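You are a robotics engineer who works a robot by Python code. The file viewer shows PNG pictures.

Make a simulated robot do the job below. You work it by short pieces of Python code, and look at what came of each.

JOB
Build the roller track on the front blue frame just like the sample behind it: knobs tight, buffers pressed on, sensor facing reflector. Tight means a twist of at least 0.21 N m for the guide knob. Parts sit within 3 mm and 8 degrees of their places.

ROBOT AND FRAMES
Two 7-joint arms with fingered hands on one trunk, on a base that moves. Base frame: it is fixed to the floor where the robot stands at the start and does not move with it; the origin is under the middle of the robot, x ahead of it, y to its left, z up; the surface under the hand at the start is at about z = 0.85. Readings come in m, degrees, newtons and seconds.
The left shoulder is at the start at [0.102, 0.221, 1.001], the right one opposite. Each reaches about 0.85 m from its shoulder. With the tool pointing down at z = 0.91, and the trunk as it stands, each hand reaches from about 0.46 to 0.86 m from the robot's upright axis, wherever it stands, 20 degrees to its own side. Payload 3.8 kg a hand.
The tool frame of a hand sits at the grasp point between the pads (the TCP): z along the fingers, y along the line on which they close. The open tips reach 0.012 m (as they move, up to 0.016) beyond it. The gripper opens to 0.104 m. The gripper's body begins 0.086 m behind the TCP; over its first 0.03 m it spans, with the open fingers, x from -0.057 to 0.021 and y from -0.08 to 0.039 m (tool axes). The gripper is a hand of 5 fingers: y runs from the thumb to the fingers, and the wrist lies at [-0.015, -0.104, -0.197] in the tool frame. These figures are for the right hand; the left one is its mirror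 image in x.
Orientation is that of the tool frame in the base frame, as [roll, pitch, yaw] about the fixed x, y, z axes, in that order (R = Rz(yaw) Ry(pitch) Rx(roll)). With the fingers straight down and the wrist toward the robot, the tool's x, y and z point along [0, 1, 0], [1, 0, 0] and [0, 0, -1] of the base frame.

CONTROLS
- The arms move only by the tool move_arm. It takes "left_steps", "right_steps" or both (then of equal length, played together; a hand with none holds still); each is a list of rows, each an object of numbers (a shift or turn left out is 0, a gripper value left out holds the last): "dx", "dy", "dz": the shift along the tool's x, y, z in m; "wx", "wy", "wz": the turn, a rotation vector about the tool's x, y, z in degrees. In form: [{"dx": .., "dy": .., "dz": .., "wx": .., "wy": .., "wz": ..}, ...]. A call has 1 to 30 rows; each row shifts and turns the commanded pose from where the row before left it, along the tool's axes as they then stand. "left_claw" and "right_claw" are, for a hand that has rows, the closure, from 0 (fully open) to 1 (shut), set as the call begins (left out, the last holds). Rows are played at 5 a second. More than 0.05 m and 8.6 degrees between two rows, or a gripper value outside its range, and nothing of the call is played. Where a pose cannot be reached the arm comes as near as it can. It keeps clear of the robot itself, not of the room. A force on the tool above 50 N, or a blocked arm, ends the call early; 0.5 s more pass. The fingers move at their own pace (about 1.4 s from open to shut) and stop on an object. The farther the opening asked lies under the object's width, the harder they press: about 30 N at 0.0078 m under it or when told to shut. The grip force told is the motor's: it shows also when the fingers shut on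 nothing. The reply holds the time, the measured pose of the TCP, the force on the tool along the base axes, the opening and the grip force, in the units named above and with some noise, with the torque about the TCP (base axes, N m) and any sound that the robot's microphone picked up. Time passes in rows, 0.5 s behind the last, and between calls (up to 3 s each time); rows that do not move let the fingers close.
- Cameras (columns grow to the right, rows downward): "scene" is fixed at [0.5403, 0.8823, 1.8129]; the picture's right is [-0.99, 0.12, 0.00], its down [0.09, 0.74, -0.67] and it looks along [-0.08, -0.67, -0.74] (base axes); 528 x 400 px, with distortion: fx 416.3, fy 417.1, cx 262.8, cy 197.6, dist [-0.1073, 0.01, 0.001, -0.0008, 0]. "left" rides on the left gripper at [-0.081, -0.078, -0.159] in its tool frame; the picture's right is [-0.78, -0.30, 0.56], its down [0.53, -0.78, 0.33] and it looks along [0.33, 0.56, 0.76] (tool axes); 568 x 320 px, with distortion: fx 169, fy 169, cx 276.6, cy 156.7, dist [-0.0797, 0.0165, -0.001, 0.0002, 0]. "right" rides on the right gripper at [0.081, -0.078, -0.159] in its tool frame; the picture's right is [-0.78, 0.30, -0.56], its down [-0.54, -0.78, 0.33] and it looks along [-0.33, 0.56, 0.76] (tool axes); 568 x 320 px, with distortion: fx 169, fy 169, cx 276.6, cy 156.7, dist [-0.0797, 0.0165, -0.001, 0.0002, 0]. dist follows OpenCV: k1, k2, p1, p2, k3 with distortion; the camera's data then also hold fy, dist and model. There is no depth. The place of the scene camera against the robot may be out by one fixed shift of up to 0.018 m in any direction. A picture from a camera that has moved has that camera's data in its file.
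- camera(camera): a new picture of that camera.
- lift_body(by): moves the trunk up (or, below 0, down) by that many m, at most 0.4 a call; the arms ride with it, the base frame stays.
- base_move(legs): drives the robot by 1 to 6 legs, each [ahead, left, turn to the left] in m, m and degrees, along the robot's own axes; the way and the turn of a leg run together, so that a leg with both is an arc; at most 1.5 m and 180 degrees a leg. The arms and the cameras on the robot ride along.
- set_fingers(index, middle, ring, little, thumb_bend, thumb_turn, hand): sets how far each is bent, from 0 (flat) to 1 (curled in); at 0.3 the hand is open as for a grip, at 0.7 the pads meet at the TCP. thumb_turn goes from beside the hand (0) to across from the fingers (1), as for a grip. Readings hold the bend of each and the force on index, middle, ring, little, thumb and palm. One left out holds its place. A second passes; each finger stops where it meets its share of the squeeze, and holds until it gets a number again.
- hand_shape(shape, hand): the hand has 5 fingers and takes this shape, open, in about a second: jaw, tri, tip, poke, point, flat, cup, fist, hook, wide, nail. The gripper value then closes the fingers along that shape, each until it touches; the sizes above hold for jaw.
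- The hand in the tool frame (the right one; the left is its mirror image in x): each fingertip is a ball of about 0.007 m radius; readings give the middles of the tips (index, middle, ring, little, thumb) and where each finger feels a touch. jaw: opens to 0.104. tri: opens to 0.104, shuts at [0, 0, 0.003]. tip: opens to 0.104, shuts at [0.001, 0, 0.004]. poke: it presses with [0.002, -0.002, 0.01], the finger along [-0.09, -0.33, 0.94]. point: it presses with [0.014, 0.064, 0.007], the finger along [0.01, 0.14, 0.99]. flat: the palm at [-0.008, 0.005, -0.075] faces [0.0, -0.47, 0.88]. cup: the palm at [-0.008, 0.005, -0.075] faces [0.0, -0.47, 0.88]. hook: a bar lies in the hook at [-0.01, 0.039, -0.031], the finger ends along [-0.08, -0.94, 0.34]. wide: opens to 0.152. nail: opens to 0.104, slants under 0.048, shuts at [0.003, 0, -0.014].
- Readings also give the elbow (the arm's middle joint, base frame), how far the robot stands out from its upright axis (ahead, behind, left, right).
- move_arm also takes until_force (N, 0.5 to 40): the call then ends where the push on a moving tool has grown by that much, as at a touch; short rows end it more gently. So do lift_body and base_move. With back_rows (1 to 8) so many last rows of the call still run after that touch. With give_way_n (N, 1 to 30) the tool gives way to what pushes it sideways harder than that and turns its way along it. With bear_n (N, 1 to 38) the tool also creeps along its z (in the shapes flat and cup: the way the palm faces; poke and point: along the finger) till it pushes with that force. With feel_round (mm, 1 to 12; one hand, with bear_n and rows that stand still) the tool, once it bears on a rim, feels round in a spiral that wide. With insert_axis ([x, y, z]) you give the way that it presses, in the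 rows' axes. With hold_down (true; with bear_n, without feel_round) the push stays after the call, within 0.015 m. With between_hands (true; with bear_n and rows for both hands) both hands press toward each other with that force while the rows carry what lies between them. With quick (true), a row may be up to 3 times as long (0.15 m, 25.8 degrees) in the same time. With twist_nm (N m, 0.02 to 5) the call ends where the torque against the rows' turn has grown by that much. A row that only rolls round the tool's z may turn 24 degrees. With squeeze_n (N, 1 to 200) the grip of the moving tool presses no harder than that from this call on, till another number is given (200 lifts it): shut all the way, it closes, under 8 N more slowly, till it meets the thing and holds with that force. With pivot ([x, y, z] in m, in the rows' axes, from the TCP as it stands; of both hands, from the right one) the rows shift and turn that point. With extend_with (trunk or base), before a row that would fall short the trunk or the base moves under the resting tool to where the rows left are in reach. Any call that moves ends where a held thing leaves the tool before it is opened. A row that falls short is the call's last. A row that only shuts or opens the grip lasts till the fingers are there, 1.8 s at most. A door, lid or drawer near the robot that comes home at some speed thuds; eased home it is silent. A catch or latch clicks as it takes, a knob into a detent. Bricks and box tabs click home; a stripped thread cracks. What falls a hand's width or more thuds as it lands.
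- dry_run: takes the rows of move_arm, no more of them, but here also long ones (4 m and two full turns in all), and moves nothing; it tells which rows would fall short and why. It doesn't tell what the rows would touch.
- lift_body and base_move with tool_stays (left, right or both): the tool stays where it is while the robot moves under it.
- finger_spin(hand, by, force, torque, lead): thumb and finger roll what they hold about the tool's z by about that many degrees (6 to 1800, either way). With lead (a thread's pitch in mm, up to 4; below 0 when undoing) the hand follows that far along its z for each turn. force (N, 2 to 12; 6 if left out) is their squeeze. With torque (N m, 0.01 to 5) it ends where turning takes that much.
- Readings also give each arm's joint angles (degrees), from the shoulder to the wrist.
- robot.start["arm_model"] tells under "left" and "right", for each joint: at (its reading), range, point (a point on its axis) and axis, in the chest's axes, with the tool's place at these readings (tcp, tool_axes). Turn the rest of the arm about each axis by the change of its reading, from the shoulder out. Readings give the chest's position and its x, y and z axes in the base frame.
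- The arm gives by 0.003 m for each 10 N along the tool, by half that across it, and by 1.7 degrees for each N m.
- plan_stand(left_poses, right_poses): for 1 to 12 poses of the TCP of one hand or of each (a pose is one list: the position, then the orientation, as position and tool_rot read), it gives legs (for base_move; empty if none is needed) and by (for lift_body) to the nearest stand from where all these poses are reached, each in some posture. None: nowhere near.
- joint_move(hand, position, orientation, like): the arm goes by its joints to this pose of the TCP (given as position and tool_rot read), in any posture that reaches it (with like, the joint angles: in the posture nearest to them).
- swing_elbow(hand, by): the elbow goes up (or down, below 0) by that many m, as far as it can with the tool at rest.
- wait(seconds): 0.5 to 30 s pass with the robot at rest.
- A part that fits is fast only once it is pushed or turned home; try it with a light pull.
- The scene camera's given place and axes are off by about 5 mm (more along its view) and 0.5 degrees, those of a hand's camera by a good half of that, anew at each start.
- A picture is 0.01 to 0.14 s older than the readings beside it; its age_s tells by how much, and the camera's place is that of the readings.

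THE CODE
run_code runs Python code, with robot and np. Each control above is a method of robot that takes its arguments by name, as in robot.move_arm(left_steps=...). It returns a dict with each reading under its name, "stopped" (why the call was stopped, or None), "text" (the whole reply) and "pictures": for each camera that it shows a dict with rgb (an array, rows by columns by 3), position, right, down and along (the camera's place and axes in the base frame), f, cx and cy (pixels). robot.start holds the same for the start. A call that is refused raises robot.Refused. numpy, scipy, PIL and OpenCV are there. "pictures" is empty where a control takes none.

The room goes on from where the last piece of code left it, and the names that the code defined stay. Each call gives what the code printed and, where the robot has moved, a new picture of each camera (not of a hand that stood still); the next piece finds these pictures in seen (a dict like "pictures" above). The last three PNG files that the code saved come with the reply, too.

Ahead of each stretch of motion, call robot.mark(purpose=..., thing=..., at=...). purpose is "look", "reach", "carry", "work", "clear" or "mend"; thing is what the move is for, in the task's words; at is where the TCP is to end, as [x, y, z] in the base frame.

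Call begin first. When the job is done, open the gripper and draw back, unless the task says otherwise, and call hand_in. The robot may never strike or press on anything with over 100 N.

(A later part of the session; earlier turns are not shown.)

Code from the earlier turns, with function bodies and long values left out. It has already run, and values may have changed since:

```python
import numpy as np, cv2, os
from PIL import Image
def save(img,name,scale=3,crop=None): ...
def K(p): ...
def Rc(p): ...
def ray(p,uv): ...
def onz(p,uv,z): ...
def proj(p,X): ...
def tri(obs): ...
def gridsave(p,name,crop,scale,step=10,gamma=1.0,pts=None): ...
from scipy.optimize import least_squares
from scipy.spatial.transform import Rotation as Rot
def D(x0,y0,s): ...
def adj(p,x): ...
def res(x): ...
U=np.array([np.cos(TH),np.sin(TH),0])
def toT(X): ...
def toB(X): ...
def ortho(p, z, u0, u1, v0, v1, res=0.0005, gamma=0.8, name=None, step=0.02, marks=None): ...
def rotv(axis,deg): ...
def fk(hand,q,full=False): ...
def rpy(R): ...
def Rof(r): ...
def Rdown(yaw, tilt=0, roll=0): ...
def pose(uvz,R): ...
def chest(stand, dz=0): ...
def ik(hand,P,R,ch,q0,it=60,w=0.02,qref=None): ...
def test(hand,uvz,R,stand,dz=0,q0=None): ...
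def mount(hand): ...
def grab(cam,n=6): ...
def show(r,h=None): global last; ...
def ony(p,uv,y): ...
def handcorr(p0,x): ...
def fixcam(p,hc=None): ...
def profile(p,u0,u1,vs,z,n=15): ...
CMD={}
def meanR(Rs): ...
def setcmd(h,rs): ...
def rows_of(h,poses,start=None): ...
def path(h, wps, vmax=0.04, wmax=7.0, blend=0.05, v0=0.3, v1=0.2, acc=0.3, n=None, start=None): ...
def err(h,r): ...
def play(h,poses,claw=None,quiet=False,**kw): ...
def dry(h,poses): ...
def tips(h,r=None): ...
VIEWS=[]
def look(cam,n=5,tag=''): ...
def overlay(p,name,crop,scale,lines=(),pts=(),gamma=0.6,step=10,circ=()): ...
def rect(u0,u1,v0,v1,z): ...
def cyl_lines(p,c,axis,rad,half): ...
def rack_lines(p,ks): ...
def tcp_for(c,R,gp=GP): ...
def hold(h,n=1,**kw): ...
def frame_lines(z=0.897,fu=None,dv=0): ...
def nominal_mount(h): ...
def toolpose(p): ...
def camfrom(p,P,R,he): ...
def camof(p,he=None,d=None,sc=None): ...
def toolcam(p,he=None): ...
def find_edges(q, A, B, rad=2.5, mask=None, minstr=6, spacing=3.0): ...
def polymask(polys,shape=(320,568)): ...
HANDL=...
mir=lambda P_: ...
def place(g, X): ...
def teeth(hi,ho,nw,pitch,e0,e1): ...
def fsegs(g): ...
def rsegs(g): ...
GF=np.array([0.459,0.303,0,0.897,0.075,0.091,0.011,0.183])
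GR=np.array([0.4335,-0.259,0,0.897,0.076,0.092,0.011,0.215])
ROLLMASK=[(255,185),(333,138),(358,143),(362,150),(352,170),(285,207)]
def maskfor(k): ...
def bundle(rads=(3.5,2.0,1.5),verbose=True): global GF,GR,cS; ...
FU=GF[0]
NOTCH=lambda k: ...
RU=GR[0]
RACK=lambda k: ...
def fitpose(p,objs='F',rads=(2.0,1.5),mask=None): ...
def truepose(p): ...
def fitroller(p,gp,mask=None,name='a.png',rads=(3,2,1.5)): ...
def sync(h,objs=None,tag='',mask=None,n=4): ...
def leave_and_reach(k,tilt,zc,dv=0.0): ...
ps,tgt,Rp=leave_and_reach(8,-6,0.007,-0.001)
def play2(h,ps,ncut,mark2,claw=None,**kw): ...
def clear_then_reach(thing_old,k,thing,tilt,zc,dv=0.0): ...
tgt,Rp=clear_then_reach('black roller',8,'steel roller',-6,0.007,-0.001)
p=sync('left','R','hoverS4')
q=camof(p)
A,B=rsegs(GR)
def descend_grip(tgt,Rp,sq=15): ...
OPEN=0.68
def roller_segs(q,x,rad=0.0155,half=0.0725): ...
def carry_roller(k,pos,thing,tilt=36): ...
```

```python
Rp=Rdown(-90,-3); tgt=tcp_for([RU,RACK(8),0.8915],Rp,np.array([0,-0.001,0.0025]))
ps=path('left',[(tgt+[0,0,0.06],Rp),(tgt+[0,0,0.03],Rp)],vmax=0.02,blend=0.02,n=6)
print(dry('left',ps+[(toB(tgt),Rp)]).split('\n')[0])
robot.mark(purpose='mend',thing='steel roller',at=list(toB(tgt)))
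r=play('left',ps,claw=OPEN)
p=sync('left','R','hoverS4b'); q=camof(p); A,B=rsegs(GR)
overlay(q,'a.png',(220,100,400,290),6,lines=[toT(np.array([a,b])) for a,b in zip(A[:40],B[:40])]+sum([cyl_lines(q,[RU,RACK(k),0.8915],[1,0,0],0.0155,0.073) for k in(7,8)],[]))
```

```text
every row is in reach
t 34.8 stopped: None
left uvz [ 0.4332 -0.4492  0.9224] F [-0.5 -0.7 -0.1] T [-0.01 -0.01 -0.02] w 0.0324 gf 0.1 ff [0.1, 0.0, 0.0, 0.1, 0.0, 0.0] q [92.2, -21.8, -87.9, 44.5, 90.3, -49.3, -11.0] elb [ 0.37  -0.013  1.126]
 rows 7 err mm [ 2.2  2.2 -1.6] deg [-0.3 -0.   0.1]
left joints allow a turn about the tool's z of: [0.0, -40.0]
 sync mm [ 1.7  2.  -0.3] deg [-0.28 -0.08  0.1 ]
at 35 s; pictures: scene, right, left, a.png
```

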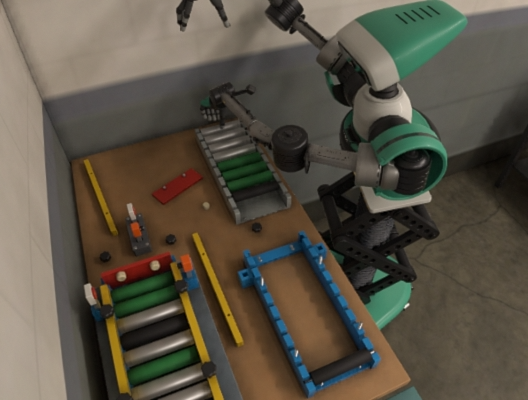

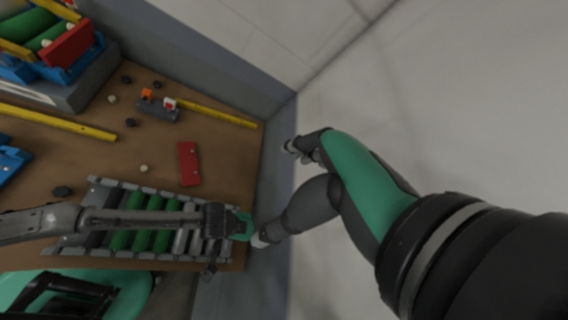

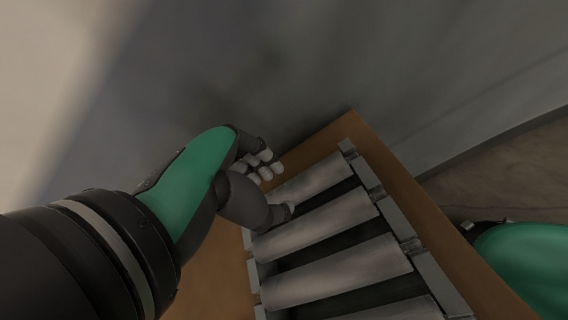

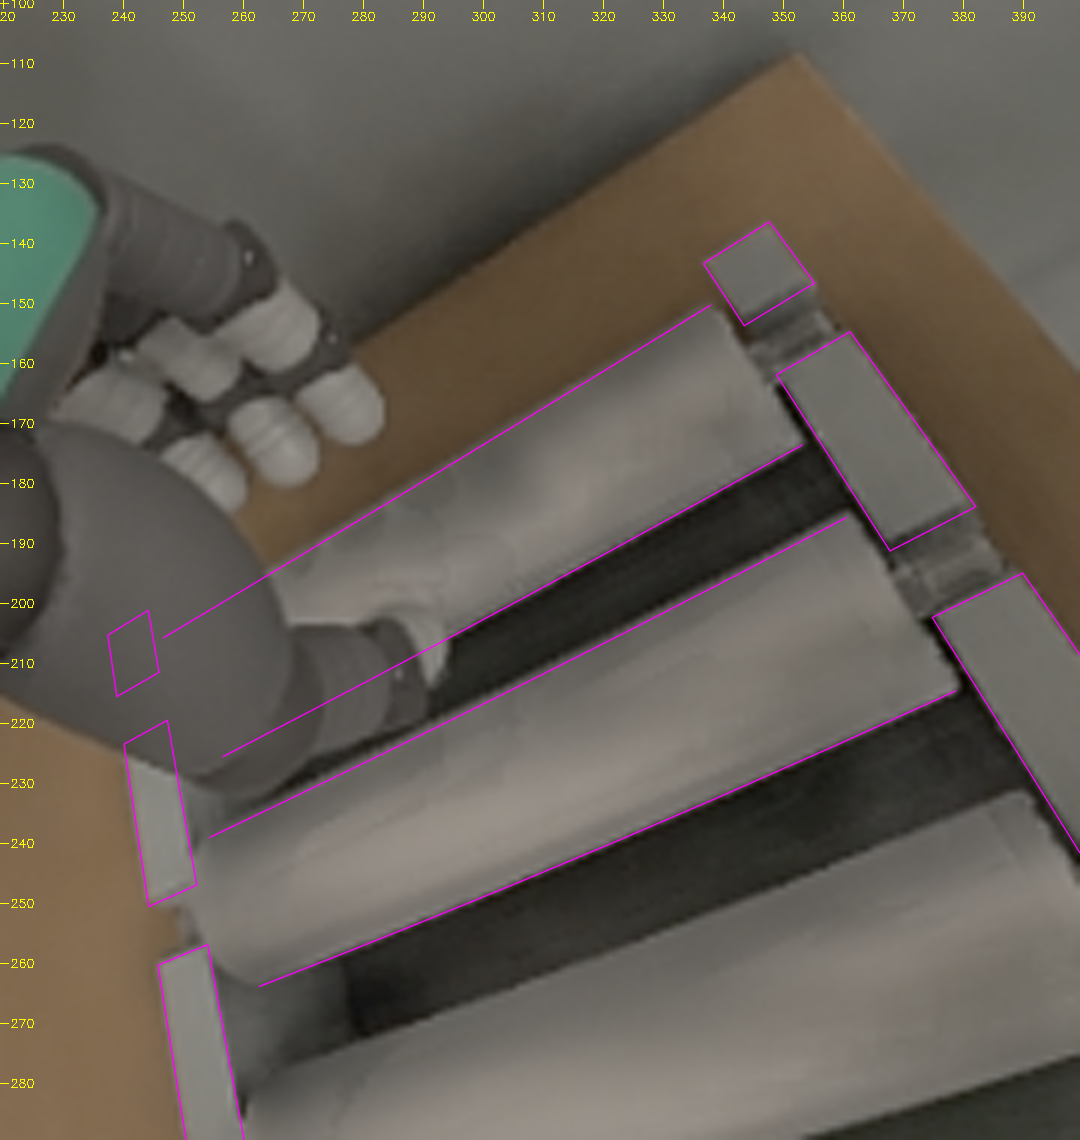

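```python
r=descend_grip(tgt,Rp,sq=28); print(r['left_fingertips'])
```

```text
t 36.5 stopped: None
left uvz [ 0.4295 -0.4507  0.8943] F [ 0.4 -1.1  1.7] T [ 0.04 -0.   -0.01] w 0.0318 gf 0.1 ff [0.0, 0.1, 0.1, 0.1, 2.2, 0.1] q [89.0, -23.3, -89.0, 41.7, 89.0, -47.7, -12.6] elb [ 0.363 -0.017  1.108]
 rows 5 err mm [-1.5  0.7  0.3] deg [ 0.2 -0.1  0.2]
left_touch: [-, -, -, -, [0.0004, -0.0331, -0.0038]] |left joints allow a turn about the tool's z of: [0.0, -30.0]
short by mm [-1.5  0.7  0.3]
t 37.5 stopped: None
left uvz [ 0.4307 -0.4499  0.8931] F [ 0.2  1.8 -0.4] T [-0.02 -0.01 -0.14] w 0.0236 gf 27.5 ff [13.3, 6.8, 4.5, 0.0, 25.9, 0.0] q [88.9, -23.2, -89.0, 41.9, 89.0, -47.7, -12.8] elb [ 0.366 -0.017  1.11 ]
 rows 1 err mm [-0.2  1.5 -0.9] deg [ 0.2 -0.1 -0.2]
left_mean force: [0.01, -0.04, 0.76] |left_touch: [[-0.0053, 0.0157, 0.0039], [0.0105, 0.0162, 0.0031], [0.027, 0.0164, 0.0021], -, [0.0006, -0.0154, 0.003]] |right_mean force: [-0.18, -0.14, 0.24] |left joints allow a turn about the tool's z of: [0.0, -30.0]
[[-0.0048, 0.0206, 0.0039], [0.0112, 0.021, 0.0042], [0.0268, 0.0206, -0.0004], [0.0428, 0.0178, -0.0123], [-0.0004, -0.0198, 0.0033]]
at 38 s; pictures: scene, left
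```

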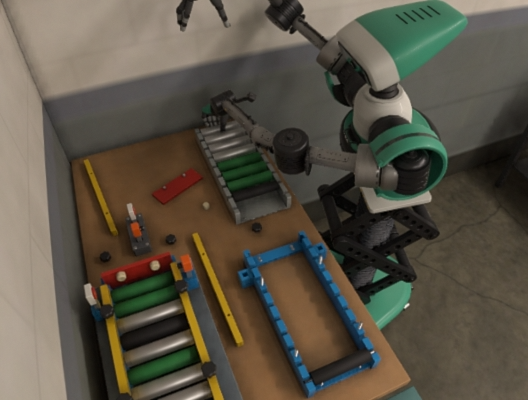

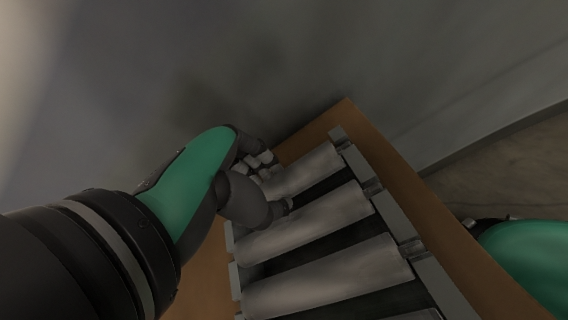

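```python
p=sync('left','R','grip8b',mask=polymask([HANDL,ROLLMASK])); P,R=CMD['left']
gp=R.T@(toB([RU,RACK(8),0.8915])-P); print(gp)
Rq=Rdown(-90,40)
robot.mark(purpose='carry',thing='steel roller',at=list(toB(tcp_for([FU,NOTCH(8),0.892],Rq,gp))))
r=play('left',path('left',[(toT(P)+[0,0,0.022],Rp)],vmax=0.006,v0=0.4,v1=1.0)); print(r['left_fingertips'])
```

```text
sync mm [0.2 1.  0.4] deg [ 0.2  -0.19 -0.19]
[-0.0002  0.      0.003 ]
t 39.0 stopped: None
left uvz [ 0.43   -0.4505  0.9161] F [ 0.3  0.1 -1.6] T [ 0.03 -0.01  0.01] w 0.0238 gf 28.1 ff [14.9, 6.6, 3.4, 0.0, 25.1, 0.0] q [91.0, -22.7, -87.5, 43.2, 88.9, -49.6, -11.4] elb [ 0.367 -0.015  1.119]
 rows 5 err mm [-1.2 -0.1 -0.4] deg [ 0.2 -0.2  0.1]
left_touch: [[-0.0071, 0.0161, 0.0041], [0.0108, 0.0164, 0.0038], [0.0272, 0.015, 0.0027], -, [-0.0011, -0.0153, 0.0035]] |left joints allow a turn about the tool's z of: [0.0, -30.0]
[[-0.0067, 0.02, 0.0043], [0.0106, 0.0201, 0.0041], [0.0268, 0.0206, -0.0004], [0.0428, 0.0178, -0.0123], [-0.0013, -0.0199, 0.0025]]
at 39 s; pictures: scene, left
```

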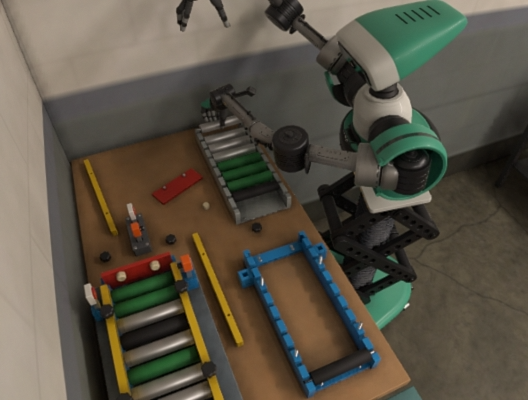

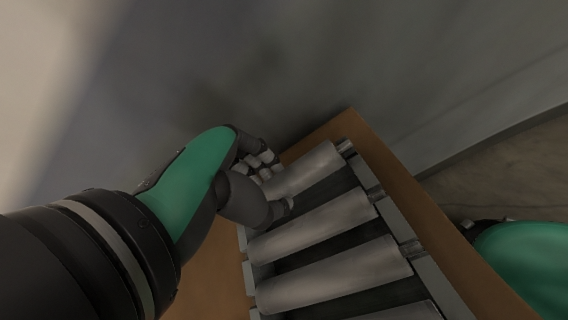

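```python
def carry_on(pos,gp,Rq,lift=False):
    P,Rp=CMD['left']; P=toT(P)
    end=tcp_for([FU,NOTCH(pos)-0.0005,0.917],Rq,gp)
    ps=path('left',[(P+[0,0,0.014],Rp)],vmax=0.006,v0=0.5,v1=1.0) if lift else []
    ps+=path('left',[([P[0],P[1],0.98],Rp),(end+[0,0,0.065],Rq),(end,Rq)],vmax=0.047,blend=0.045,start=ps[-1] if ps else None,v0=0.3,v1=0.15,acc=0.25)
    t=dry('left',ps); print(len(ps),t.split('\n')[0]); assert t.startswith('every')
    r=play('left',ps)
    if r['stopped']: return None
    p=sync('left','F','hover%d'%pos,mask=polymask([HANDL,ROLLMASK]))
    x=fitroller(p,gp); print('target',FU,NOTCH(pos))
    return x
x=carry_on(8,gp,Rq)
Sx=look('scene',5); q=camof(Sx); A,B=roller_segs(q,x)
overlay(q,'b.png',(280,300,390,400),9,lines=[toT(np.array([a,b])) for a,b in zip(A,B)])
```

```text
24 every row is in reach
t 44.3 stopped: None
left uvz [0.4549 0.4201 0.9203] F [ 0.8 -0.  -2.1] T [ 0.02 -0.06  0.02] w 0.0238 gf 27.7 ff [15.2, 8.0, 3.3, 0.1, 25.5, 0.0] q [102.4, 110.6, -96.0, 119.2, 85.0, -90.6, -65.8] elb [0.157 0.479 1.144]
 rows 24 err mm [-2.1 -0.5  1. ] deg [-0.1 -0.   0.2]
left_touch: [[-0.0065, 0.017, 0.0043], [0.0101, 0.0163, 0.0037], [0.0269, 0.0152, 0.0014], -, [-0.0006, -0.0149, 0.0027]] |left joints allow a turn about the tool's z of: [50.0, -70.0]
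 sync mm [-2.  -0.1  1.1] deg [0.04 0.03 0.1 ]
roller [0.4547 0.4223 0.9186] yaw 3.04 pitch -0.06 in tool [-0.0002 -0.0002  0.0026] n 40 [17 23]
target 0.4567446241295008 0.42294763148593884
at 44 s; pictures: scene, left, a.png, b.png
```

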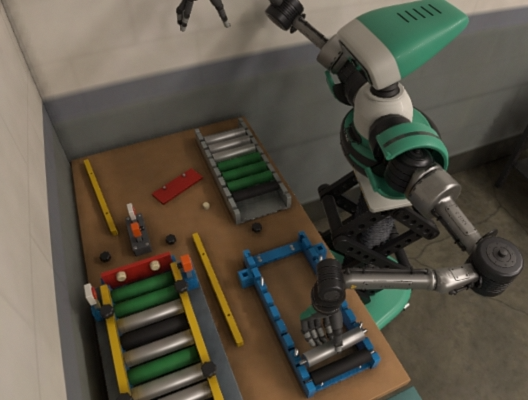

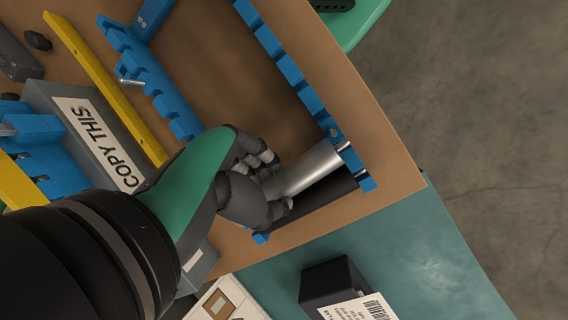

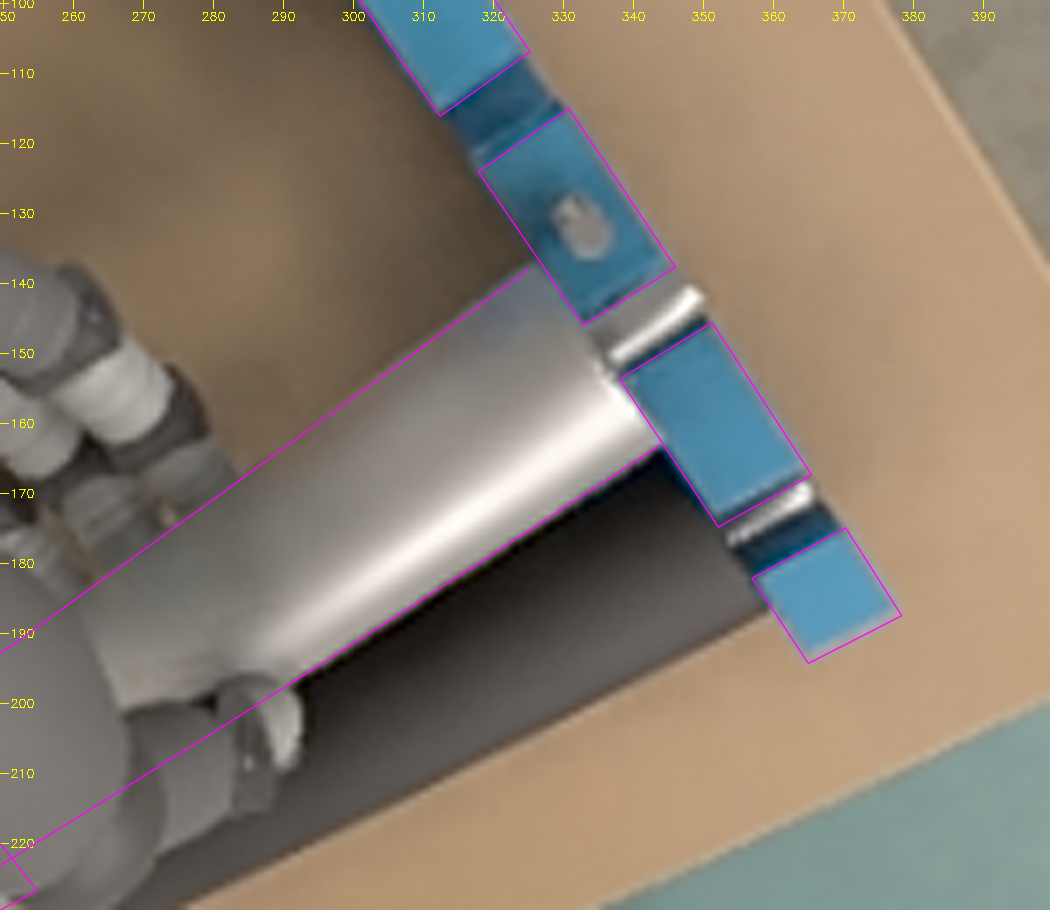

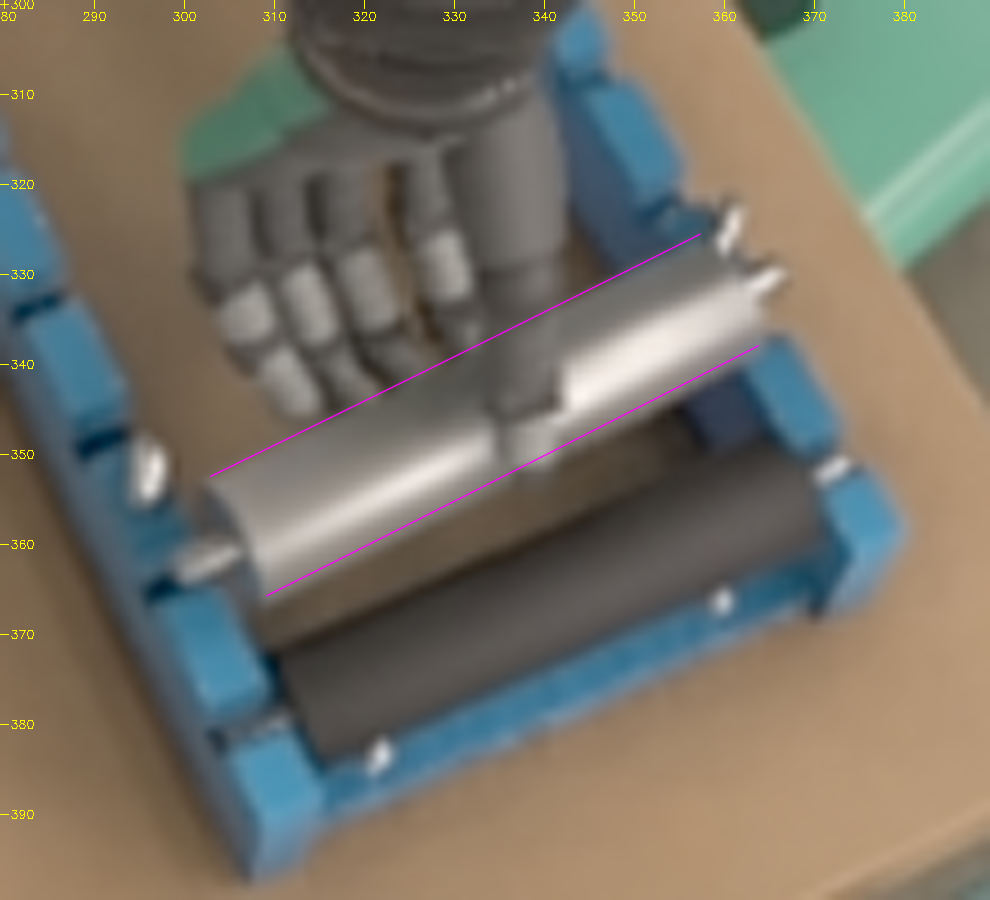

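```python
def roller_model(q,c,a,rad=0.0155,half=0.0725,ends=(-1,)):
    L=cyl_lines(q,c,a,rad,half)
    cam=toT(q['position'])-c; d=cam-a*(cam@a); d/=np.linalg.norm(d); n=np.cross(a,d)
    for s in ends:
        arc=[c+s*a*half+rad*(np.cos(t)*d+np.sin(t)*n) for t in np.radians([-70,-22,22,70])]
        L+=[[arc[0],arc[1]],[arc[2],arc[3]]]
    L=np.array(L); return toB(L[:,0]),toB(L[:,1])
def fitroller2(p,Sx,gp,name='a.png'):
    q=camof(p); qs=camof(Sx); P,R=truepose(p)
    def geo(x):
        a=np.array([1,x[3],x[4]]); a/=np.linalg.norm(a); return toT(P+R@x[:3]),toT(R@a)
    x0=np.r_[gp,0,0]; x=x0.copy(); ml=polymask([HANDL])
    c,a=geo(x); th=proj(qs,[P+R@np.array([0,-0.02,z]) for z in(0.004,-0.03)]); ms=np.zeros((400,528),np.uint8)
    cv2.line(ms,tuple(int(v) for v in th[0]),tuple(int(v) for v in th[1]),1,13)
    for rad in (5,3,1.5):
        c,a=geo(x); E=[(qq,en,find_edges(qq,*roller_model(qq,c,a,ends=en),rad=rr,mask=m,minstr=3,spacing=2)) for qq,en,rr,m in((q,(-1,),rad,ml),(qs,(),max(1.25,rad/2),ms))]
        if rad==5: E=E[:1]
        def f(x):
            c,a=geo(x); out=[(x-x0)/[0.002,0.0012,0.0012,0.06,0.012]]
            for qq,en,e in E:
                A,B=roller_model(qq,c,a,ends=en); i=e[:,0].astype(int); X=A[i]+e[:,1:2]*(B[i]-A[i])
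                out.append(np.arcsinh(((proj(qq,X)-e[:,2:4])*e[:,4:6]).sum(1)/0.3)*.5)
            return np.concatenate(out)
        x=least_squares(f,x,x_scale=1e-3).x
    c,a=geo(x)
    A,B=roller_model(q,c,a); A2,B2=fsegs(GF)
    i1=overlay(q,None,(250,110,390,220),6,lines=[toT(np.array([a_,b])) for a_,b in zip(np.r_[A,A2[40:]],np.r_[B,B2[40:]])])
    u,v=proj(qs,toB(c))[0].astype(int); v=min(v,400-33); A,B=roller_model(qs,c,a,ends=(1,))
    i2=overlay(qs,None,(u-45,v-33,u+45,v+33),10,lines=[toT(np.array([a_,b])) for a_,b in zip(A,B)])
    if name: Image.fromarray(np.hstack([i1,i2])).save(name)
    print('roller',c,'yaw %.2f pitch %.2f'%(np.degrees(a[1]),np.degrees(a[2])),'in tool',x,[np.bincount(e[:,0].astype(int)) for _,_,e in E])
    return c,a,x
p=[v for v in VIEWS if v['cam']=='left'][-1]
c,a,xt=fitroller2(p,Sx,gp)
```

```text
roller [0.454  0.4231 0.9178] yaw 3.29 pitch 1.57 in tool [-0.0009 -0.0003  0.0037 -0.0606  0.0145] [array([18, 23,  2,  2]), array([17, 14])]
at 44 s; pictures: a.png
```

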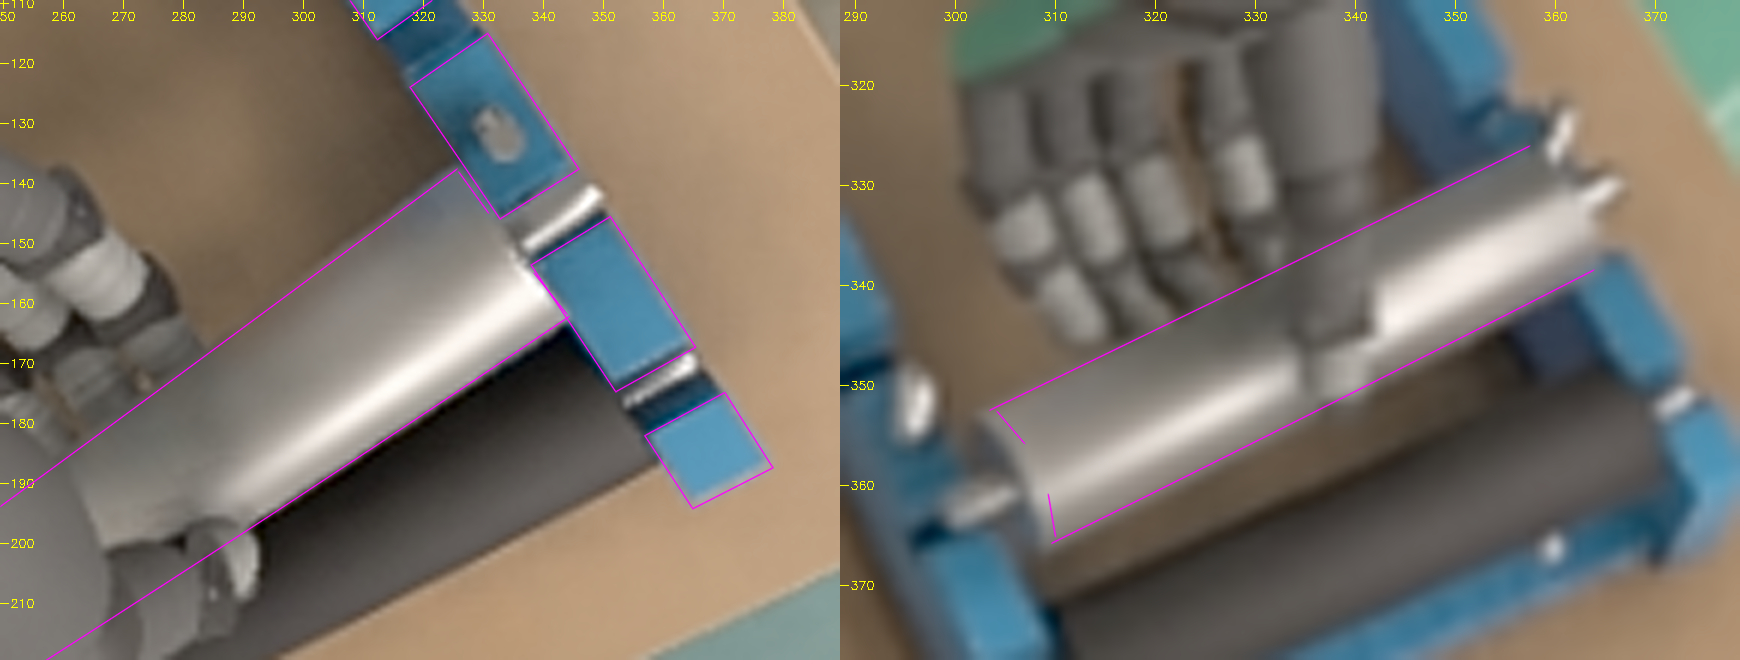

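```python
import functools
roller_model=functools.partial(roller_model,half=0.0735)
def seat_roller(pos,c,a,dv=-0.0003):
    P,R=CMD['left']; g=R.T@(toB(c)-P)
    ax=np.cross(toB(a),U); Rn=Rot.from_rotvec(ax).as_matrix()@R
    w=lambda z:tcp_for([FU,NOTCH(pos)+dv,z],Rn,g)
    ps=[(toB(w(0.912)),Rn),(toB(w(0.908)),Rn),(toB(w(0.904)),Rn),(toB(w(0.900)),Rn),(toB(w(0.896)),Rn),(toB(w(0.893)),Rn),(toB(w(0.891)),Rn)]
    r=play('left',ps,until_force=6)
    p=sync('left','F','seat%d'%pos,mask=polymask([HANDL,ROLLMASK])); Sx=look('scene',4)
    print('by the hand: roller centre',toT(CMD['left'][0]+CMD['left'][1]@g))
    return fitroller2(p,Sx,g)
c=c+[0.001,0,0]
_=seat_roller(8,c,a)
```

```text
t 46.5 stopped: stopped in row 7 (left hand): the force on the tool changed by as much as was asked; the commanded pose now lies on the row's line, as far along as the tool got
left uvz [0.4577 0.4204 0.8943] F [-0.5  0.4  2.3] T [-0.   -0.05  0.03] w 0.0239 gf 28.0 ff [14.4, 7.5, 3.4, 0.0, 26.8, 0.0] q [99.3, 109.5, -96.9, 118.5, 84.6, -87.6, -68.6] elb [0.162 0.481 1.141]
 rows 7 err mm [1.1 0.4 0.7] deg [-0.01 -0.2  -0.11]
left_touch: [[-0.0073, 0.0167, 0.0045], [0.0099, 0.016, 0.003], [0.0272, 0.0151, 0.0009], -, [0.0002, -0.0141, 0.003]] |left joints allow a turn about the tool's z of: [60.0, -80.0] |stopped in row 7 (left hand): the force on the tool changed by as much as was asked; the commanded pose now lies on the row's line, as far along as the tool got
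 sync mm [-0.7 -0.9  0.1] deg [0.06 0.07 0.09]
by the hand: roller centre [0.4571 0.4222 0.8918]
roller [0.4571 0.4221 0.8916] yaw 0.39 pitch 0.67 in tool [ 0.0001 -0.0001  0.0038 -0.0722  0.0119] [array([18, 24,  2]), array([18, 12])]
at 47 s; pictures: scene, left, a.png
```

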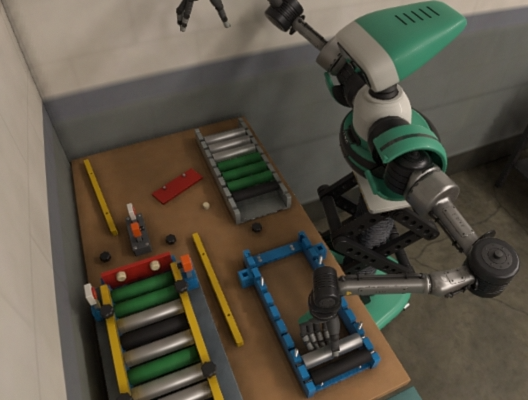

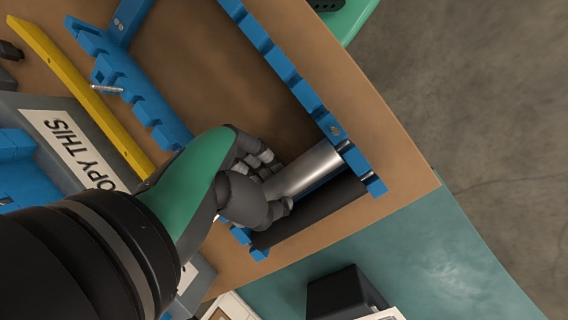

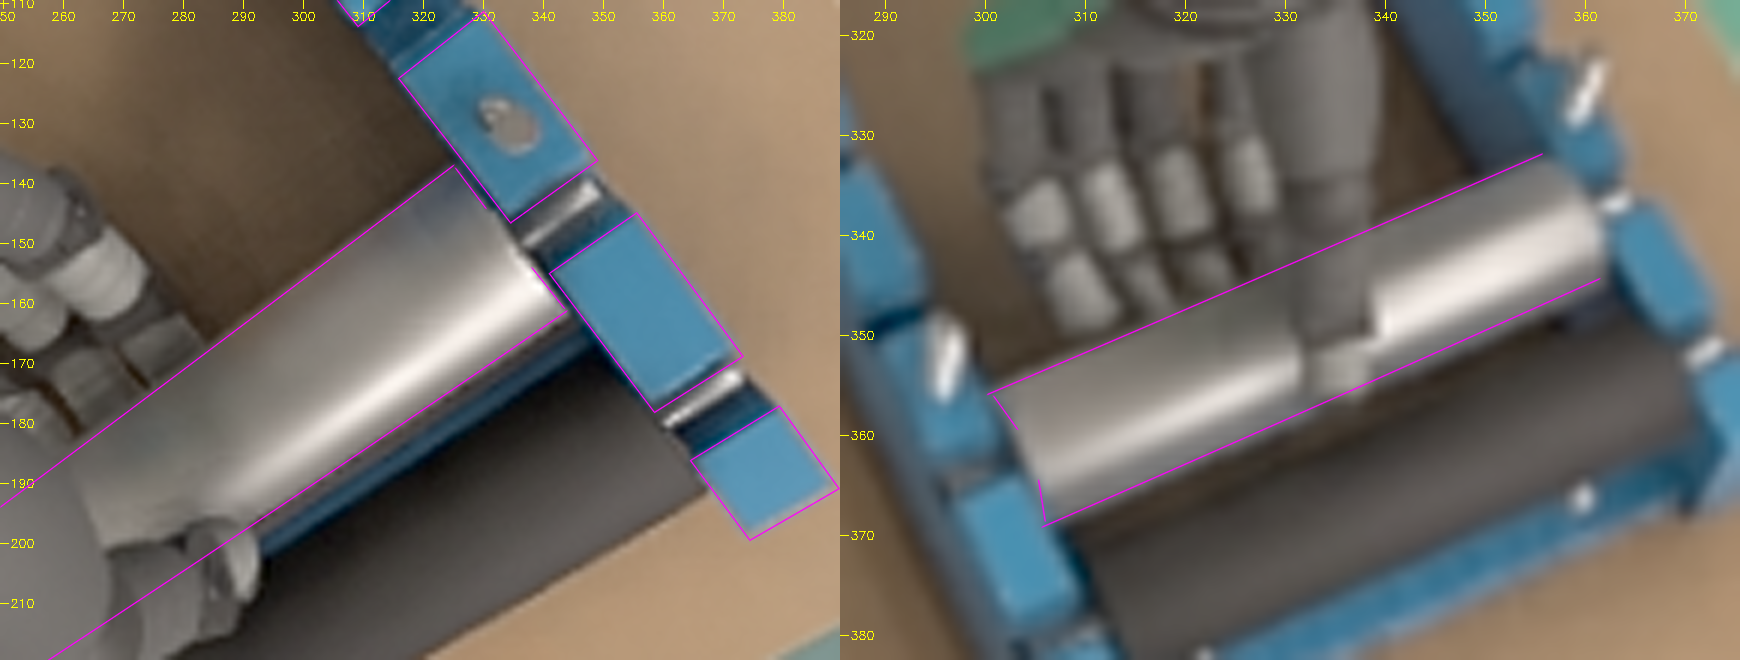

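```python
def clear_then_reach(thing_old,k,thing,tilt,zc,dv=0.0):
    P,R=CMD['left']; P=toT(P); back=-toT(R[:,2])
    Rp=Rdown(-90,tilt); tgt=tcp_for([RU,RACK(k)+dv,0.8915],Rp,np.array([0,-0.001,zc]))
    a=[CMD['left']]*2+path('left',[(P+back*0.035,R)],vmax=0.02,v0=0.35,v1=1,acc=0.4)
    b=path('left',[(P+back*0.035+[0,-0.05,0.06],R),(tgt+[0,0.0,0.085],Rp),(tgt+[0,0,0.03],Rp)],vmax=0.047,blend=[0.05,0.045],v0=0.3,v1=0.2,acc=0.3,start=a[-1])
    t=dry('left',a[2:]+b); assert t.startswith('every'),t
    robot.mark(purpose='clear',thing=thing_old,at=list(a[-1][0]))
    r=play('left',a,claw=OPEN,quiet=True); assert not r['stopped']
    robot.mark(purpose='reach',thing=thing,at=list(toB(tgt)))
    r=play('left',b); assert not r['stopped']
    sync('left','R','hoverR%d'%k)
    return tgt,Rp
tgt,Rp=clear_then_reach('steel roller',7,'steel roller',4,0.0025)
r=descend_grip(tgt,Rp,sq=22); print(r['left_fingertips'])
```

```text
left joints allow a turn about the tool's z of: [50.0, -60.0]
t 53.7 stopped: None
left uvz [ 0.4295 -0.4062  0.9247] F [ 0.7  0.1 -0.1] T [-0.01 -0.01 -0.02] w 0.0324 gf 0.1 ff [0.0, 0.0, 0.1, 0.1, 0.0, 0.0] q [94.3, -15.6, -88.6, 54.7, 88.9, -56.8, -5.1] elb [0.391 0.01  1.132]
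 rows 22 err mm [-1.5 -2.5  0.8] deg [-0.2  0.3  0.2]
left joints allow a turn about the tool's z of: [20.0, -50.0]
 sync mm [-0.7 -2.   0.8] deg [-0.2   0.32  0.12]
t 55.5 stopped: None
left uvz [ 0.4313 -0.4018  0.894 ] F [0.3 0.  1. ] T [ 0.04  0.01 -0.03] w 0.0326 gf 0.0 ff [0.0, 0.1, 0.0, 0.0, 1.3, 0.0] q [91.1, -15.3, -90.1, 54.3, 86.9, -54.6, -6.1] elb [0.388 0.01  1.114]
 rows 5 err mm [0.3 1.9 0.1] deg [-0.  -0.1 -0.2]
left_touch: [-, -, -, -, [0.0002, -0.0317, -0.0001]] |left joints allow a turn about the tool's z of: [20.0, -50.0]
short by mm [0.3 1.9 0.1]
t 56.6 stopped: None
left uvz [ 0.4309 -0.4017  0.8936] F [-0.5 -1.   0.1] T [-0.    0.03 -0.11] w 0.024 gf 22.0 ff [11.5, 6.2, 3.2, 0.0, 20.1, 0.0] q [91.1, -15.3, -90.1, 54.4, 87.0, -54.6, -6.2] elb [0.388 0.01  1.114]
 rows 1 err mm [-0.1  2.  -0.3] deg [-0.  -0.1 -0.3]
left_mean force: [0.12, -1.22, 0.52] |left_touch: [[-0.0049, 0.0156, 0.0042], [0.0115, 0.0168, 0.0043], [0.0285, 0.0161, 0.0011], -, [-0.0002, -0.0164, 0.0036]] |right_mean force: [0.2, -0.12, 0.03] |left joints allow a turn about the tool's z of: [20.0, -50.0]
[[-0.0052, 0.0198, 0.0041], [0.012, 0.0217, 0.0037], [0.0282, 0.0213, -0.0001], [0.0428, 0.0164, -0.0127], [-0.0003, -0.0201, 0.003]]
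at 57 s; pictures: scene, left
```

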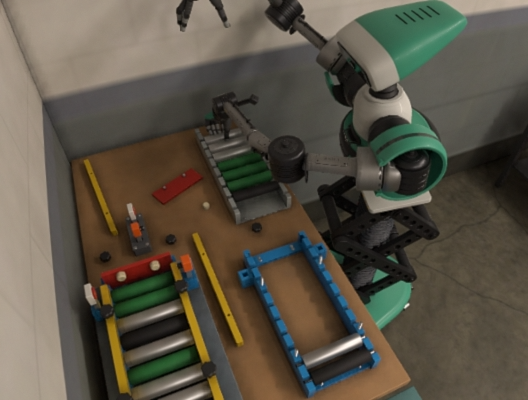

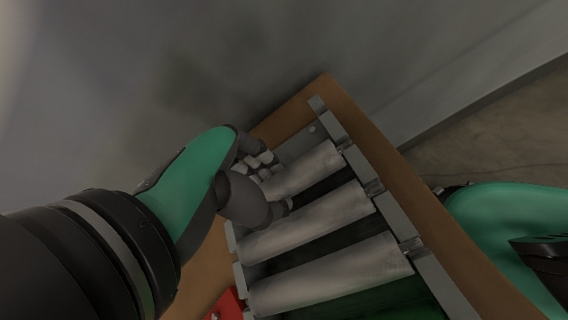

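```python
def carry(k,pos,thing,tilt=40,skew=2.5):
    P0,R0=CMD['left']
    p=sync('left','R','grip%d'%k,mask=polymask([HANDL,ROLLMASK])); P,R=CMD['left']
    gp=R.T@(toB([RU,RACK(k),0.8915])-P); print(' gp',gp); gp[2]+=0.0005
    Rq=Rdown(-90,tilt)@rotv([0,0,1],skew)
    robot.mark(purpose='carry',thing=thing,at=list(toB(tcp_for([FU,NOTCH(pos),0.892],Rq,gp))))
    P=toT(P); end=tcp_for([FU,NOTCH(pos)-0.0005,0.917],Rq,gp)
    ps=path('left',[(P+[0,0,0.014],R)],vmax=0.006,v0=0.5,v1=1.0)
    ps+=path('left',[([P[0],P[1],0.98],R),(end+[0,0,0.065],Rq),(end,Rq)],vmax=0.047,blend=0.045,start=ps[-1],v0=0.3,v1=0.15,acc=0.25)
    t=dry('left',ps); print(len(ps),t.split('\n')[0]); assert t.startswith('every')
    r=play('left',ps); assert not r['stopped']
    p=sync('left','F','hover%d'%pos,mask=polymask([HANDL,ROLLMASK])); Sx=look('scene',4)
    print('target',FU,NOTCH(pos))
    return fitroller2(p,Sx,gp)
c,a,xt=carry(7,7,'steel roller')
```

```text
sync mm [ 1.1  1.3 -0.9] deg [-0.02 -0.04 -0.31]
 gp [-0.0011  0.0002  0.0015]
27 every row is in reach
t 62.4 stopped: None
left uvz [0.4546 0.3835 0.9187] F [-0.1 -0.1 -2.7] T [-0.01 -0.01  0.  ] w 0.0229 gf 22.0 ff [12.3, 6.2, 3.5, 0.1, 20.8, 0.0] q [99.3, 106.9, -92.9, 122.8, 87.0, -91.8, -60.3] elb [0.179 0.479 1.142]
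 rows 27 err mm [-3.3  2.2  0. ] deg [0.03 0.09 0.21]
left_touch: [[-0.0066, 0.0167, 0.0046], [0.0113, 0.0159, 0.0039], [0.0277, 0.0154, 0.0004], -, [0.0008, -0.0162, 0.0035]] |left joints allow a turn about the tool's z of: [50.0, -60.0]
 sync mm [-4.1  1.1  1. ] deg [0.05 0.12 0.36]
target 0.4567446241295008 0.38294763148593886
roller [0.4527 0.3845 0.9174] yaw -1.56 pitch -1.71 in tool [-0.0011 -0.0001  0.0032 -0.0002 -0.0003] [array([18, 23,  2,  2]), array([20, 22])]
at 62 s; pictures: scene, left, a.png
```

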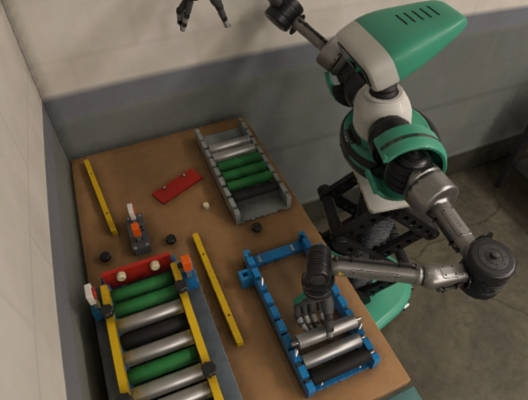

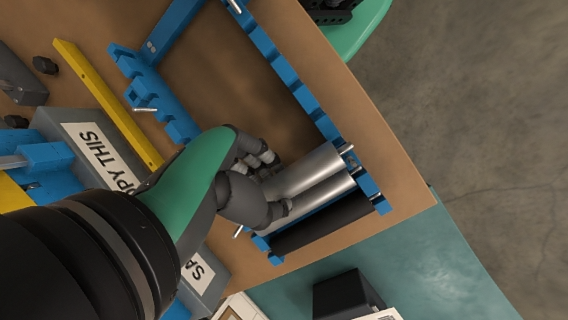

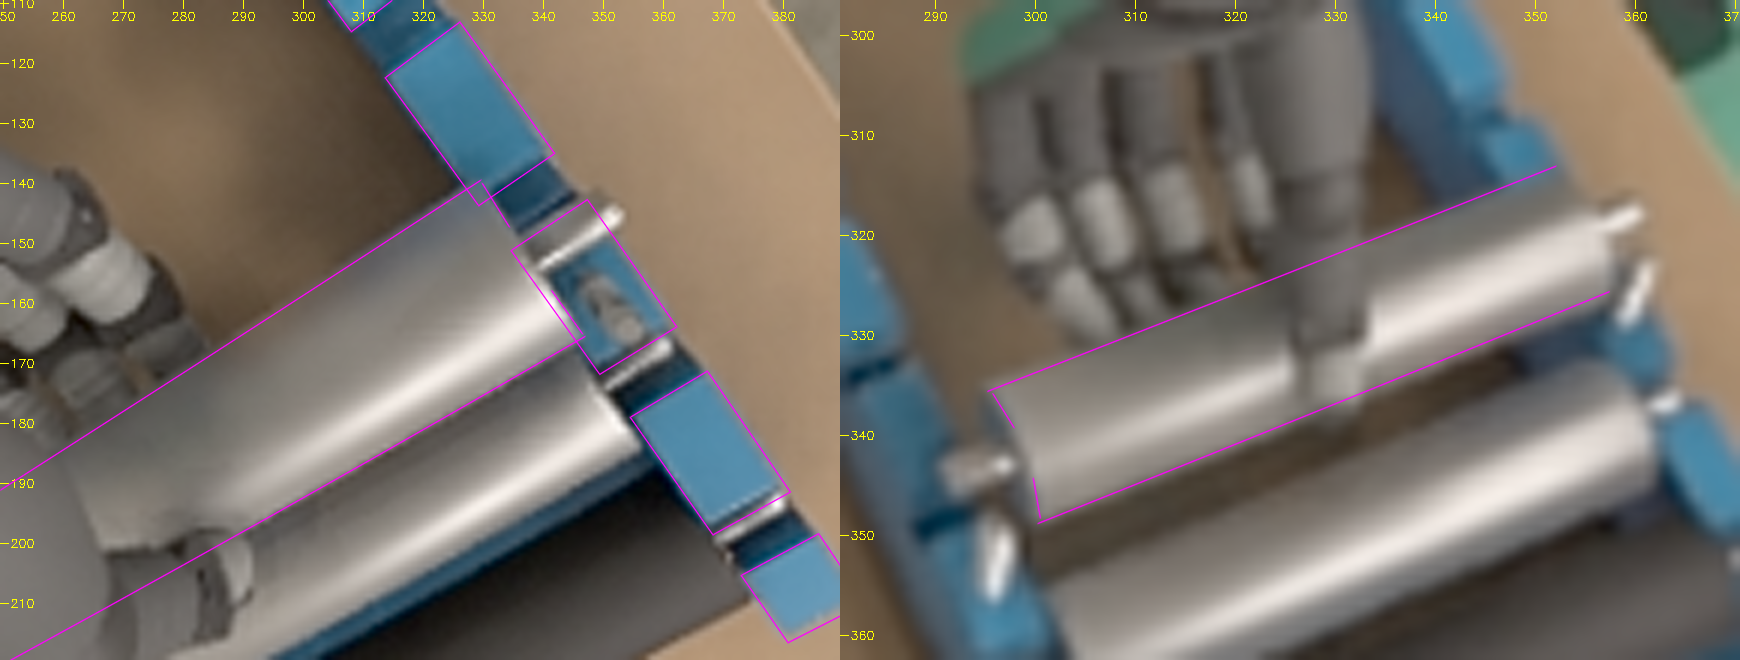

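```python
def seat_roller(pos,c,a,dv=-0.0003):
    P,R=CMD['left']; g=R.T@(toB(c)-P)
    ax=np.cross(toB(a),U); Rn=Rot.from_rotvec(ax).as_matrix()@R
    w=lambda z:tcp_for([FU,NOTCH(pos)+dv,z],Rn,g)
    ps=[(toB(w(z)),Rn) for z in (0.916,0.912,0.907,0.902,0.897,0.893,0.891)]
    r=play('left',ps,until_force=6)
    p=sync('left','F','seat%d'%pos,mask=polymask([HANDL,ROLLMASK])); Sx=look('scene',4)
    print('by the hand: roller centre',toT(CMD['left'][0]+CMD['left'][1]@g))
    return fitroller2(p,Sx,g)
_=seat_roller(7,c,a)
```

```text
t 64.1 stopped: stopped in row 6 (left hand): the force on the tool changed by as much as was asked; the commanded pose now lies on the row's line, as far along as the tool got
left uvz [0.4594 0.3805 0.9054] F [-0.  -0.9 -2.1] T [ 0.03 -0.06  0.02] w 0.0225 gf 21.8 ff [12.8, 6.2, 2.0, 0.1, 20.2, 0.0] q [97.8, 106.8, -93.9, 123.0, 85.0, -87.8, -58.4] elb [0.178 0.478 1.148]
 rows 7 err mm [ 1.5 -0.1 12. ] deg [-0.05 -0.42 -0.41]
left_touch: [[-0.0058, 0.0168, 0.0042], [0.0109, 0.0137, 0.0044], [0.0261, 0.0128, -0.0001], -, [-0.0011, -0.0158, 0.0035]] |left joints allow a turn about the tool's z of: [60.0, -60.0] |stopped in row 6 (left hand): the force on the tool changed by as much as was asked; the commanded pose now lies on the row's line, as far along as the tool got
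 sync mm [ 0.8 -0.8  0.7] deg [0.05 0.01 0.11]
by the hand: roller centre [0.4591 0.3818 0.9038]
roller [0.4579 0.381  0.9051] yaw 0.95 pitch 2.16 in tool [-0.0023 -0.0004  0.0016 -0.0366 -0.0098] [array([19, 25,  2,  2]), array([10, 17])]
at 64 s; pictures: scene, left, a.png
```

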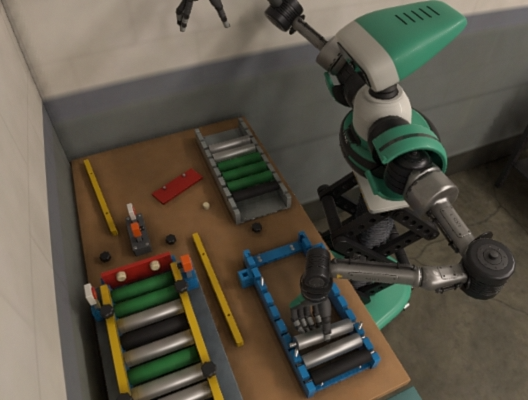

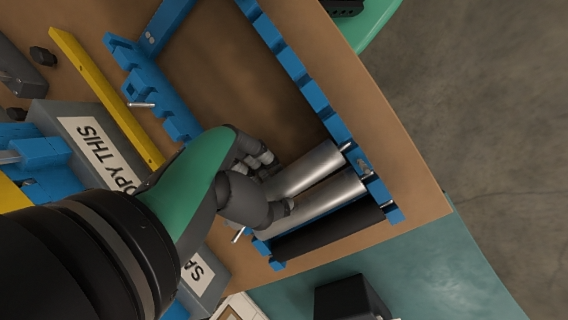

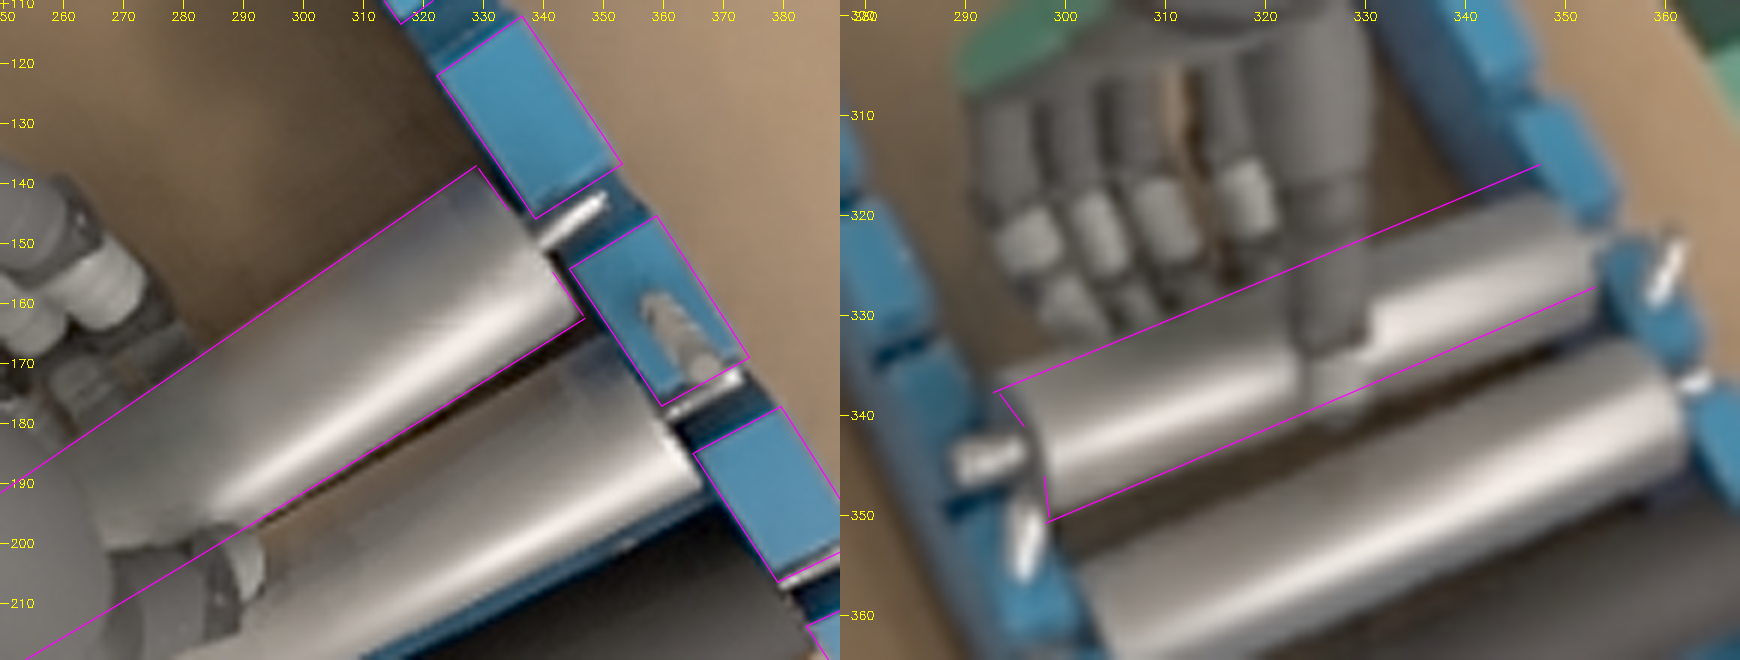

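```python
def fitroller2(p,Sx,gp,name='a.png',a0=(0,0),sig=(0.06,0.012),rads=(5,3,1.5)):
    q=camof(p); qs=camof(Sx); P,R=truepose(p)
    def geo(x):
        a=np.array([1,x[3],x[4]]); a/=np.linalg.norm(a); return toT(P+R@x[:3]),toT(R@a)
    x0=np.r_[gp,a0]; x=x0.copy(); ml=polymask([HANDL])
    c,a=geo(x); th=proj(qs,[P+R@np.array([0,-0.02,z]) for z in(0.004,-0.03)]); ms=np.zeros((400,528),np.uint8)
    cv2.line(ms,tuple(int(v) for v in th[0]),tuple(int(v) for v in th[1]),1,13)
    for rad in rads:
        c,a=geo(x); E=[(qq,en,find_edges(qq,*roller_model(qq,c,a,ends=en),rad=rr,mask=m,minstr=3,spacing=2)) for qq,en,rr,m in((q,(-1,),rad,ml),(qs,(),max(1.25,rad/2),ms))]
        if rad==5: E=E[:1]
        def f(x):
            c,a=geo(x); out=[(x-x0)/[0.002,0.0012,0.0012,*sig]]
            for qq,en,e in E:
                A,B=roller_model(qq,c,a,ends=en); i=e[:,0].astype(int); X=A[i]+e[:,1:2]*(B[i]-A[i])
                out.append(np.arcsinh(((proj(qq,X)-e[:,2:4])*e[:,4:6]).sum(1)/0.3)*.5)
            return np.concatenate(out)
        x=least_squares(f,x,x_scale=1e-3).x
    c,a=geo(x)
    A,B=roller_model(q,c,a); A2,B2=fsegs(GF)
    i1=overlay(q,None,(250,110,390,220),6,lines=[toT(np.array([a_,b])) for a_,b in zip(np.r_[A,A2],np.r_[B,B2]) if ((a_-q['position'])@q['along'])>0.05])
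    u,v=proj(qs,toB(c))[0].astype(int); v=min(v,400-33); A,B=roller_model(qs,c,a,ends=(1,))
    i2=overlay(qs,None,(u-45,v-33,u+45,v+33),10,lines=[toT(np.array([a_,b])) for a_,b in zip(A,B)])
    if name: Image.fromarray(np.hstack([i1,i2])).save(name)
    print('roller',c,'yaw %.2f pitch %.2f'%(np.degrees(a[1]),np.degrees(a[2])),'in tool',x,[np.bincount(e[:,0].astype(int)) for _,_,e in E])
    return c,a,x
p=[v for v in VIEWS if v['cam']=='left'][-1]; Sx=VIEWS[-1]
c,a,xt=fitroller2(p,Sx,np.array([-0.001,0,0.003]),a0=(-0.1,-0.1),sig=(0.1,0.1),rads=(4,3,2,1.5))
print(c-a*0.0735,c+a*0.0735,FU-0.075,FU+0.075)
```

```text
roller [0.4585 0.3821 0.9035] yaw 0.04 pitch 7.84 in tool [-0.0017 -0.0002  0.0036 -0.0889 -0.0968] [array([19, 25,  2,  2]), array([16, 20])]
[0.3857 0.3821 0.8934] [0.5313 0.3822 0.9136] 0.3817446241295008 0.5317446241295007
at 64 s; pictures: a.png
```

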